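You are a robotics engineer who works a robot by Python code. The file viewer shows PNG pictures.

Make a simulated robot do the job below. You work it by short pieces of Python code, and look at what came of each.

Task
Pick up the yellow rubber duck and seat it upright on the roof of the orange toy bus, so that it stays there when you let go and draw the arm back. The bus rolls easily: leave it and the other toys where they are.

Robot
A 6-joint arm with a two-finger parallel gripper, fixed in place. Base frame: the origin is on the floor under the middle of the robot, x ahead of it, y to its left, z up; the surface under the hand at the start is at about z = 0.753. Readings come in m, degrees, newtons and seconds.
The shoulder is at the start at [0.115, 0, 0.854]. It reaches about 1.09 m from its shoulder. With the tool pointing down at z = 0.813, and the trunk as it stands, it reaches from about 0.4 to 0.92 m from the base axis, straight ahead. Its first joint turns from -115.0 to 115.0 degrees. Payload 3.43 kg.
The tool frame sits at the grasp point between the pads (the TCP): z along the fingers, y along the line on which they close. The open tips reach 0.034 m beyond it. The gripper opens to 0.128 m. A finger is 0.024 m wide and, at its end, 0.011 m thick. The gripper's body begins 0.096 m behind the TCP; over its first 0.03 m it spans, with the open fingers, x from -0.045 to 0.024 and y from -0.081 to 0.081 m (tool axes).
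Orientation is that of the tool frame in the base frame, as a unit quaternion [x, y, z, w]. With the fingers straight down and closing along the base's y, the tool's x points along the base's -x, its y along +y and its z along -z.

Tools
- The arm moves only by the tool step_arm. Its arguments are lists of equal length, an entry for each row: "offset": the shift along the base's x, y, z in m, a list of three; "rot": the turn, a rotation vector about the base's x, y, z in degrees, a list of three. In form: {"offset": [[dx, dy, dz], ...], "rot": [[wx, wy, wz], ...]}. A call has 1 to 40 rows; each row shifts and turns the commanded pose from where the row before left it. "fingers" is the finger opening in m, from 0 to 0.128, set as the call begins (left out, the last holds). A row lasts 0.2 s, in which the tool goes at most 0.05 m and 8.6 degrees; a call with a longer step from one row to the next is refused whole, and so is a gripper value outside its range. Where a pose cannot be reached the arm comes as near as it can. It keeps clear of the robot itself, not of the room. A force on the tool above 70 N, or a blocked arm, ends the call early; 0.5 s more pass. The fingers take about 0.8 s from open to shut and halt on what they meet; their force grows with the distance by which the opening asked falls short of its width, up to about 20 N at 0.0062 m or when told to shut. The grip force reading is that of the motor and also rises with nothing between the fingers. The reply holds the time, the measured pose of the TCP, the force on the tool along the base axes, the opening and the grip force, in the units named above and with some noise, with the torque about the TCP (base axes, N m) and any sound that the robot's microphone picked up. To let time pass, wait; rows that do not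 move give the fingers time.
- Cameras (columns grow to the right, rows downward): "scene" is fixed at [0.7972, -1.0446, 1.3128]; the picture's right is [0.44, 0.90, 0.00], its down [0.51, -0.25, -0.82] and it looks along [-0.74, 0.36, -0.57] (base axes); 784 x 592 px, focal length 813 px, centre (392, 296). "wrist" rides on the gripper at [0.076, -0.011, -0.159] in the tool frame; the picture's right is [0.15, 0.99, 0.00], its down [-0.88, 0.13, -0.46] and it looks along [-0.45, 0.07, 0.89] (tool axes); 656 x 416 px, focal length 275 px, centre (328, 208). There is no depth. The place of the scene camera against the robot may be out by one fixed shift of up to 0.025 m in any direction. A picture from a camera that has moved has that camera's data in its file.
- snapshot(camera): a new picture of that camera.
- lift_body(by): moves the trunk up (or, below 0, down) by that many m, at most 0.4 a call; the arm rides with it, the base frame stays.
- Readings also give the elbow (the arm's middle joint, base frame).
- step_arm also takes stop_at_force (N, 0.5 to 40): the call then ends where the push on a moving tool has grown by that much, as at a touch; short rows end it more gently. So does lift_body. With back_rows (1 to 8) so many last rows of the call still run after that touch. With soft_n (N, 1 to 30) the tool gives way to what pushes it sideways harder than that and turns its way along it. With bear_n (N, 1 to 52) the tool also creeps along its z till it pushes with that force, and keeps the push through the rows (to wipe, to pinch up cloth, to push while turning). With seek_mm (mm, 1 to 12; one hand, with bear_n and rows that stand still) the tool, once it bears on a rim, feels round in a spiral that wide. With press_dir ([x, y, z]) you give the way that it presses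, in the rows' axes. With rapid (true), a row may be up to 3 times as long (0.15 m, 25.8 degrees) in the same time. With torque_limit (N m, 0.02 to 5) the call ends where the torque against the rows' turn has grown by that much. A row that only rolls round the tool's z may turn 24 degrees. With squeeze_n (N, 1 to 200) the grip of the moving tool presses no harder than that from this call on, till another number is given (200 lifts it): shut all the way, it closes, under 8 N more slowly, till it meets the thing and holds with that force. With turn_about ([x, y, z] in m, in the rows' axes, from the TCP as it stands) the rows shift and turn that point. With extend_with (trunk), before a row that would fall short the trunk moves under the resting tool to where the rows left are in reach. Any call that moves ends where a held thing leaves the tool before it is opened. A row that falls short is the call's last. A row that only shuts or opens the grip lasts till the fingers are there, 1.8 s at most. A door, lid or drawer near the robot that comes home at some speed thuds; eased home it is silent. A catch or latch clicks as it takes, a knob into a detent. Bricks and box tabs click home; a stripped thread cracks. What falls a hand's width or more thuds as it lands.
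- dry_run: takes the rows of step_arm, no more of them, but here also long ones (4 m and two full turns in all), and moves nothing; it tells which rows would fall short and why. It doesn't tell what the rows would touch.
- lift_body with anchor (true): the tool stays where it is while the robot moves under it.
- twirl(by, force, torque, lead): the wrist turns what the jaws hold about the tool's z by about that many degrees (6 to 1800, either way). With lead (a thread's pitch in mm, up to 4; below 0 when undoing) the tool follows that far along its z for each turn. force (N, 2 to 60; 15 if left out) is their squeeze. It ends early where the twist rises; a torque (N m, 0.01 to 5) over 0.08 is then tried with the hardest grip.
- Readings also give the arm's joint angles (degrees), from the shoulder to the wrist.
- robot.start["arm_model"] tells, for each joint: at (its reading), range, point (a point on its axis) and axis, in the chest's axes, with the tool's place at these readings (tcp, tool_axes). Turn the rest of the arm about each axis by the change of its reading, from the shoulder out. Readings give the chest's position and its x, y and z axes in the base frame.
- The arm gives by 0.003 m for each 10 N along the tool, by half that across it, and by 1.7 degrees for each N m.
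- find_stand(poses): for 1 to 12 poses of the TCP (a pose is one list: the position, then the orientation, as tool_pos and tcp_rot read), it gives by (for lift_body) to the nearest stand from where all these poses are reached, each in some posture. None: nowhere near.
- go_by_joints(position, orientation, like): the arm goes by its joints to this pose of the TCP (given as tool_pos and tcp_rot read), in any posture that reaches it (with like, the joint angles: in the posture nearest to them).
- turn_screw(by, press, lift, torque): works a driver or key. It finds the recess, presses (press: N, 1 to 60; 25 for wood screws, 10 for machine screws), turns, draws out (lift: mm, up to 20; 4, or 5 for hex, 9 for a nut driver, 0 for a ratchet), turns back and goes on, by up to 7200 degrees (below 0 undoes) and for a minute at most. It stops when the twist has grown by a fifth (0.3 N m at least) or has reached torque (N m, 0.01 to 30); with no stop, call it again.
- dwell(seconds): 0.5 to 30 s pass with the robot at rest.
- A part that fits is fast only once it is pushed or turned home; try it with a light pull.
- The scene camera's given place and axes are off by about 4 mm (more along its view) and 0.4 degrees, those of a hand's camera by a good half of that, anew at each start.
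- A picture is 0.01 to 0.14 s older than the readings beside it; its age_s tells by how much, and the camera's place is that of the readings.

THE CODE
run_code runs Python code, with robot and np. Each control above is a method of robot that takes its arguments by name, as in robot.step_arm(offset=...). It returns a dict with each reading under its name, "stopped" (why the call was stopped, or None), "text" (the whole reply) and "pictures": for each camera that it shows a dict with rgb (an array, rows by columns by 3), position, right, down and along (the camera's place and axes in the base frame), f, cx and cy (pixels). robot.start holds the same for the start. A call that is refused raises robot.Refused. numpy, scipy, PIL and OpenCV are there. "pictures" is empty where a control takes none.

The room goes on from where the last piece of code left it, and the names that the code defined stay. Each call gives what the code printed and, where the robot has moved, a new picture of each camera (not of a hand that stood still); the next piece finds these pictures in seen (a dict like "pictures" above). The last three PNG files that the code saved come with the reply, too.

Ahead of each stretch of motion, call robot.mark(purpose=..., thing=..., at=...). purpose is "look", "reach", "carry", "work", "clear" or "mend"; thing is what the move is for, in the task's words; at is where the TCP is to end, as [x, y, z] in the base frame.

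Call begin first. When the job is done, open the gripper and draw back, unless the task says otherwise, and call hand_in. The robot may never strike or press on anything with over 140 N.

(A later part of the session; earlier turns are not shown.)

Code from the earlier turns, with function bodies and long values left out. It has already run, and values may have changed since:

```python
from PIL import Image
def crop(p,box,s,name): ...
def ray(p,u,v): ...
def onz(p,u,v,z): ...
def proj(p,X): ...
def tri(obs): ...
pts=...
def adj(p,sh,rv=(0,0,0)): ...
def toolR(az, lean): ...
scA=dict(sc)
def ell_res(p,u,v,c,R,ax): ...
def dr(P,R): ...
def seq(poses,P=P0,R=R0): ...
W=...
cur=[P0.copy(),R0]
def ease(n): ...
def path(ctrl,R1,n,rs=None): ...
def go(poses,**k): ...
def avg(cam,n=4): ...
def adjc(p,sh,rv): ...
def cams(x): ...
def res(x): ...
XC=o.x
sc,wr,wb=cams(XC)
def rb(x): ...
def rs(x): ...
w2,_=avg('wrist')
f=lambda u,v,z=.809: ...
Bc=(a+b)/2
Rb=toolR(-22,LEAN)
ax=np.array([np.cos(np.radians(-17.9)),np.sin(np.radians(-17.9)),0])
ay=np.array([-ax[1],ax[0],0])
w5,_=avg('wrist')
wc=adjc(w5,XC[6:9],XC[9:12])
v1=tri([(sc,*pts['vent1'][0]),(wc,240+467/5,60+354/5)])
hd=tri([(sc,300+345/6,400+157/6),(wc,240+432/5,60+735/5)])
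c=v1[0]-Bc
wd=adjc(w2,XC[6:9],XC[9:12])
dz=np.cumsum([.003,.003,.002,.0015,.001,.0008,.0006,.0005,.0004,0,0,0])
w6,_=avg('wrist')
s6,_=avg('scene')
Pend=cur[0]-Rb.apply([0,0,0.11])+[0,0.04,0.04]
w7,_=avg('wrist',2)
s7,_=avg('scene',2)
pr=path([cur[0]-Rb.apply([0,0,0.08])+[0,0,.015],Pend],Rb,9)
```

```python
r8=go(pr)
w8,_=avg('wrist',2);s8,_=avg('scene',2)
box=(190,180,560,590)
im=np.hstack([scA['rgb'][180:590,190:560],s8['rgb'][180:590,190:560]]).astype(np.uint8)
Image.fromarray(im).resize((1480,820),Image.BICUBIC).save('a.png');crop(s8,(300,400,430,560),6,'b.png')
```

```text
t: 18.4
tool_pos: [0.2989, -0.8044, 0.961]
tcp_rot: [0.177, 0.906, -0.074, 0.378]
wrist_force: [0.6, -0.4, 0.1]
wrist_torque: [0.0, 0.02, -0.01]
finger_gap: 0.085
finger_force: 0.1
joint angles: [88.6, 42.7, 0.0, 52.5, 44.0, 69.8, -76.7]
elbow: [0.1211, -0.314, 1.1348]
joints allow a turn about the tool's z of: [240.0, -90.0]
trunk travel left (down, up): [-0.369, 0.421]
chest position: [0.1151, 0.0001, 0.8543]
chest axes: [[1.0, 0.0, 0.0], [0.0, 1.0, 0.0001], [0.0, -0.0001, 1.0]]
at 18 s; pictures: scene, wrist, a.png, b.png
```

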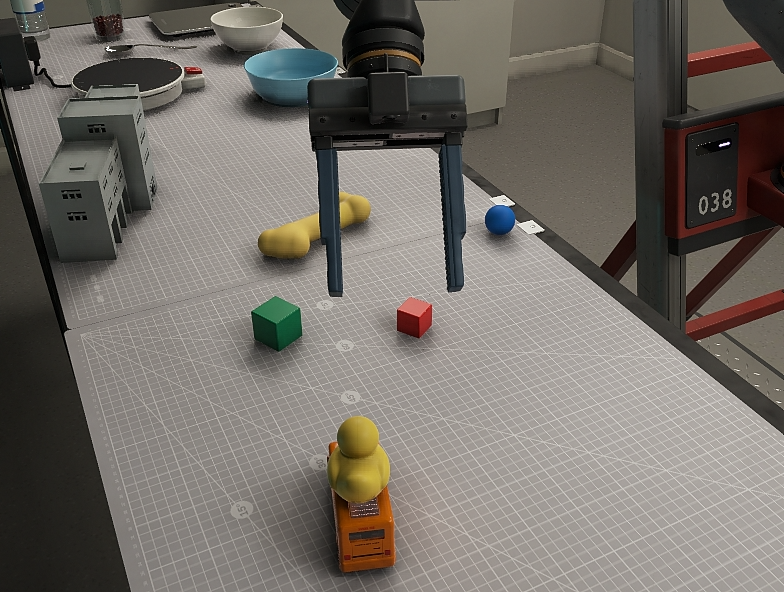

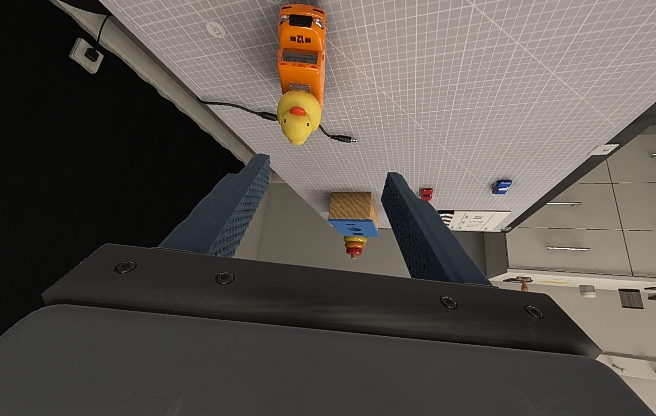

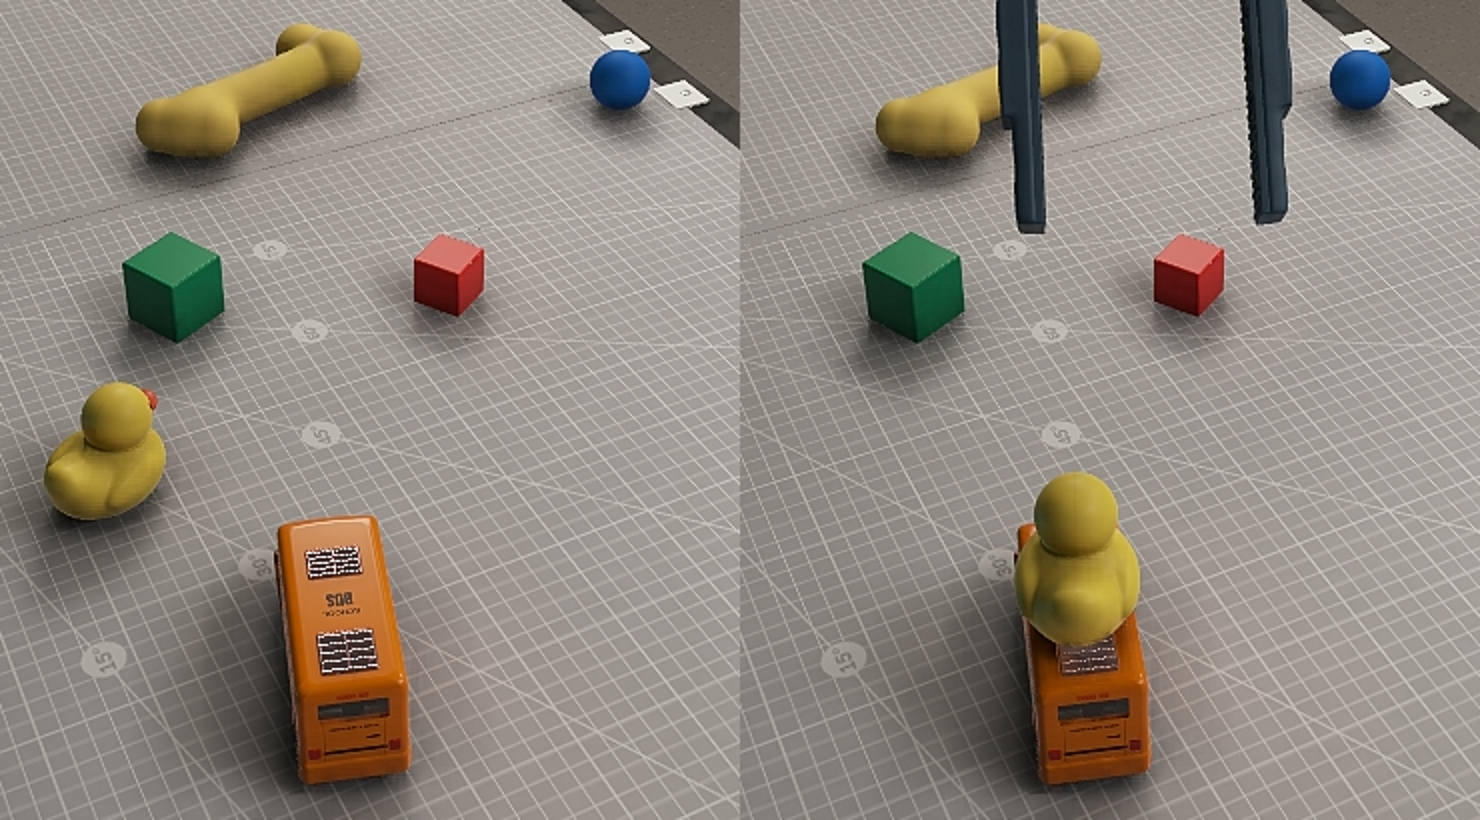

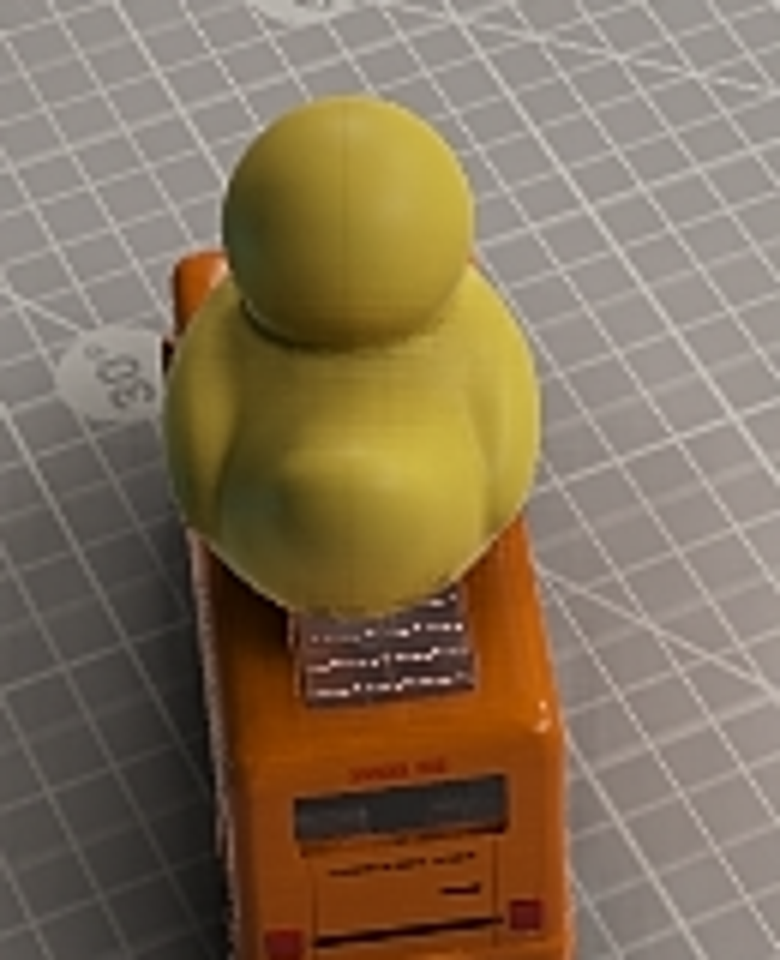

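Request:
hand_in()

```text
Handed in.
```

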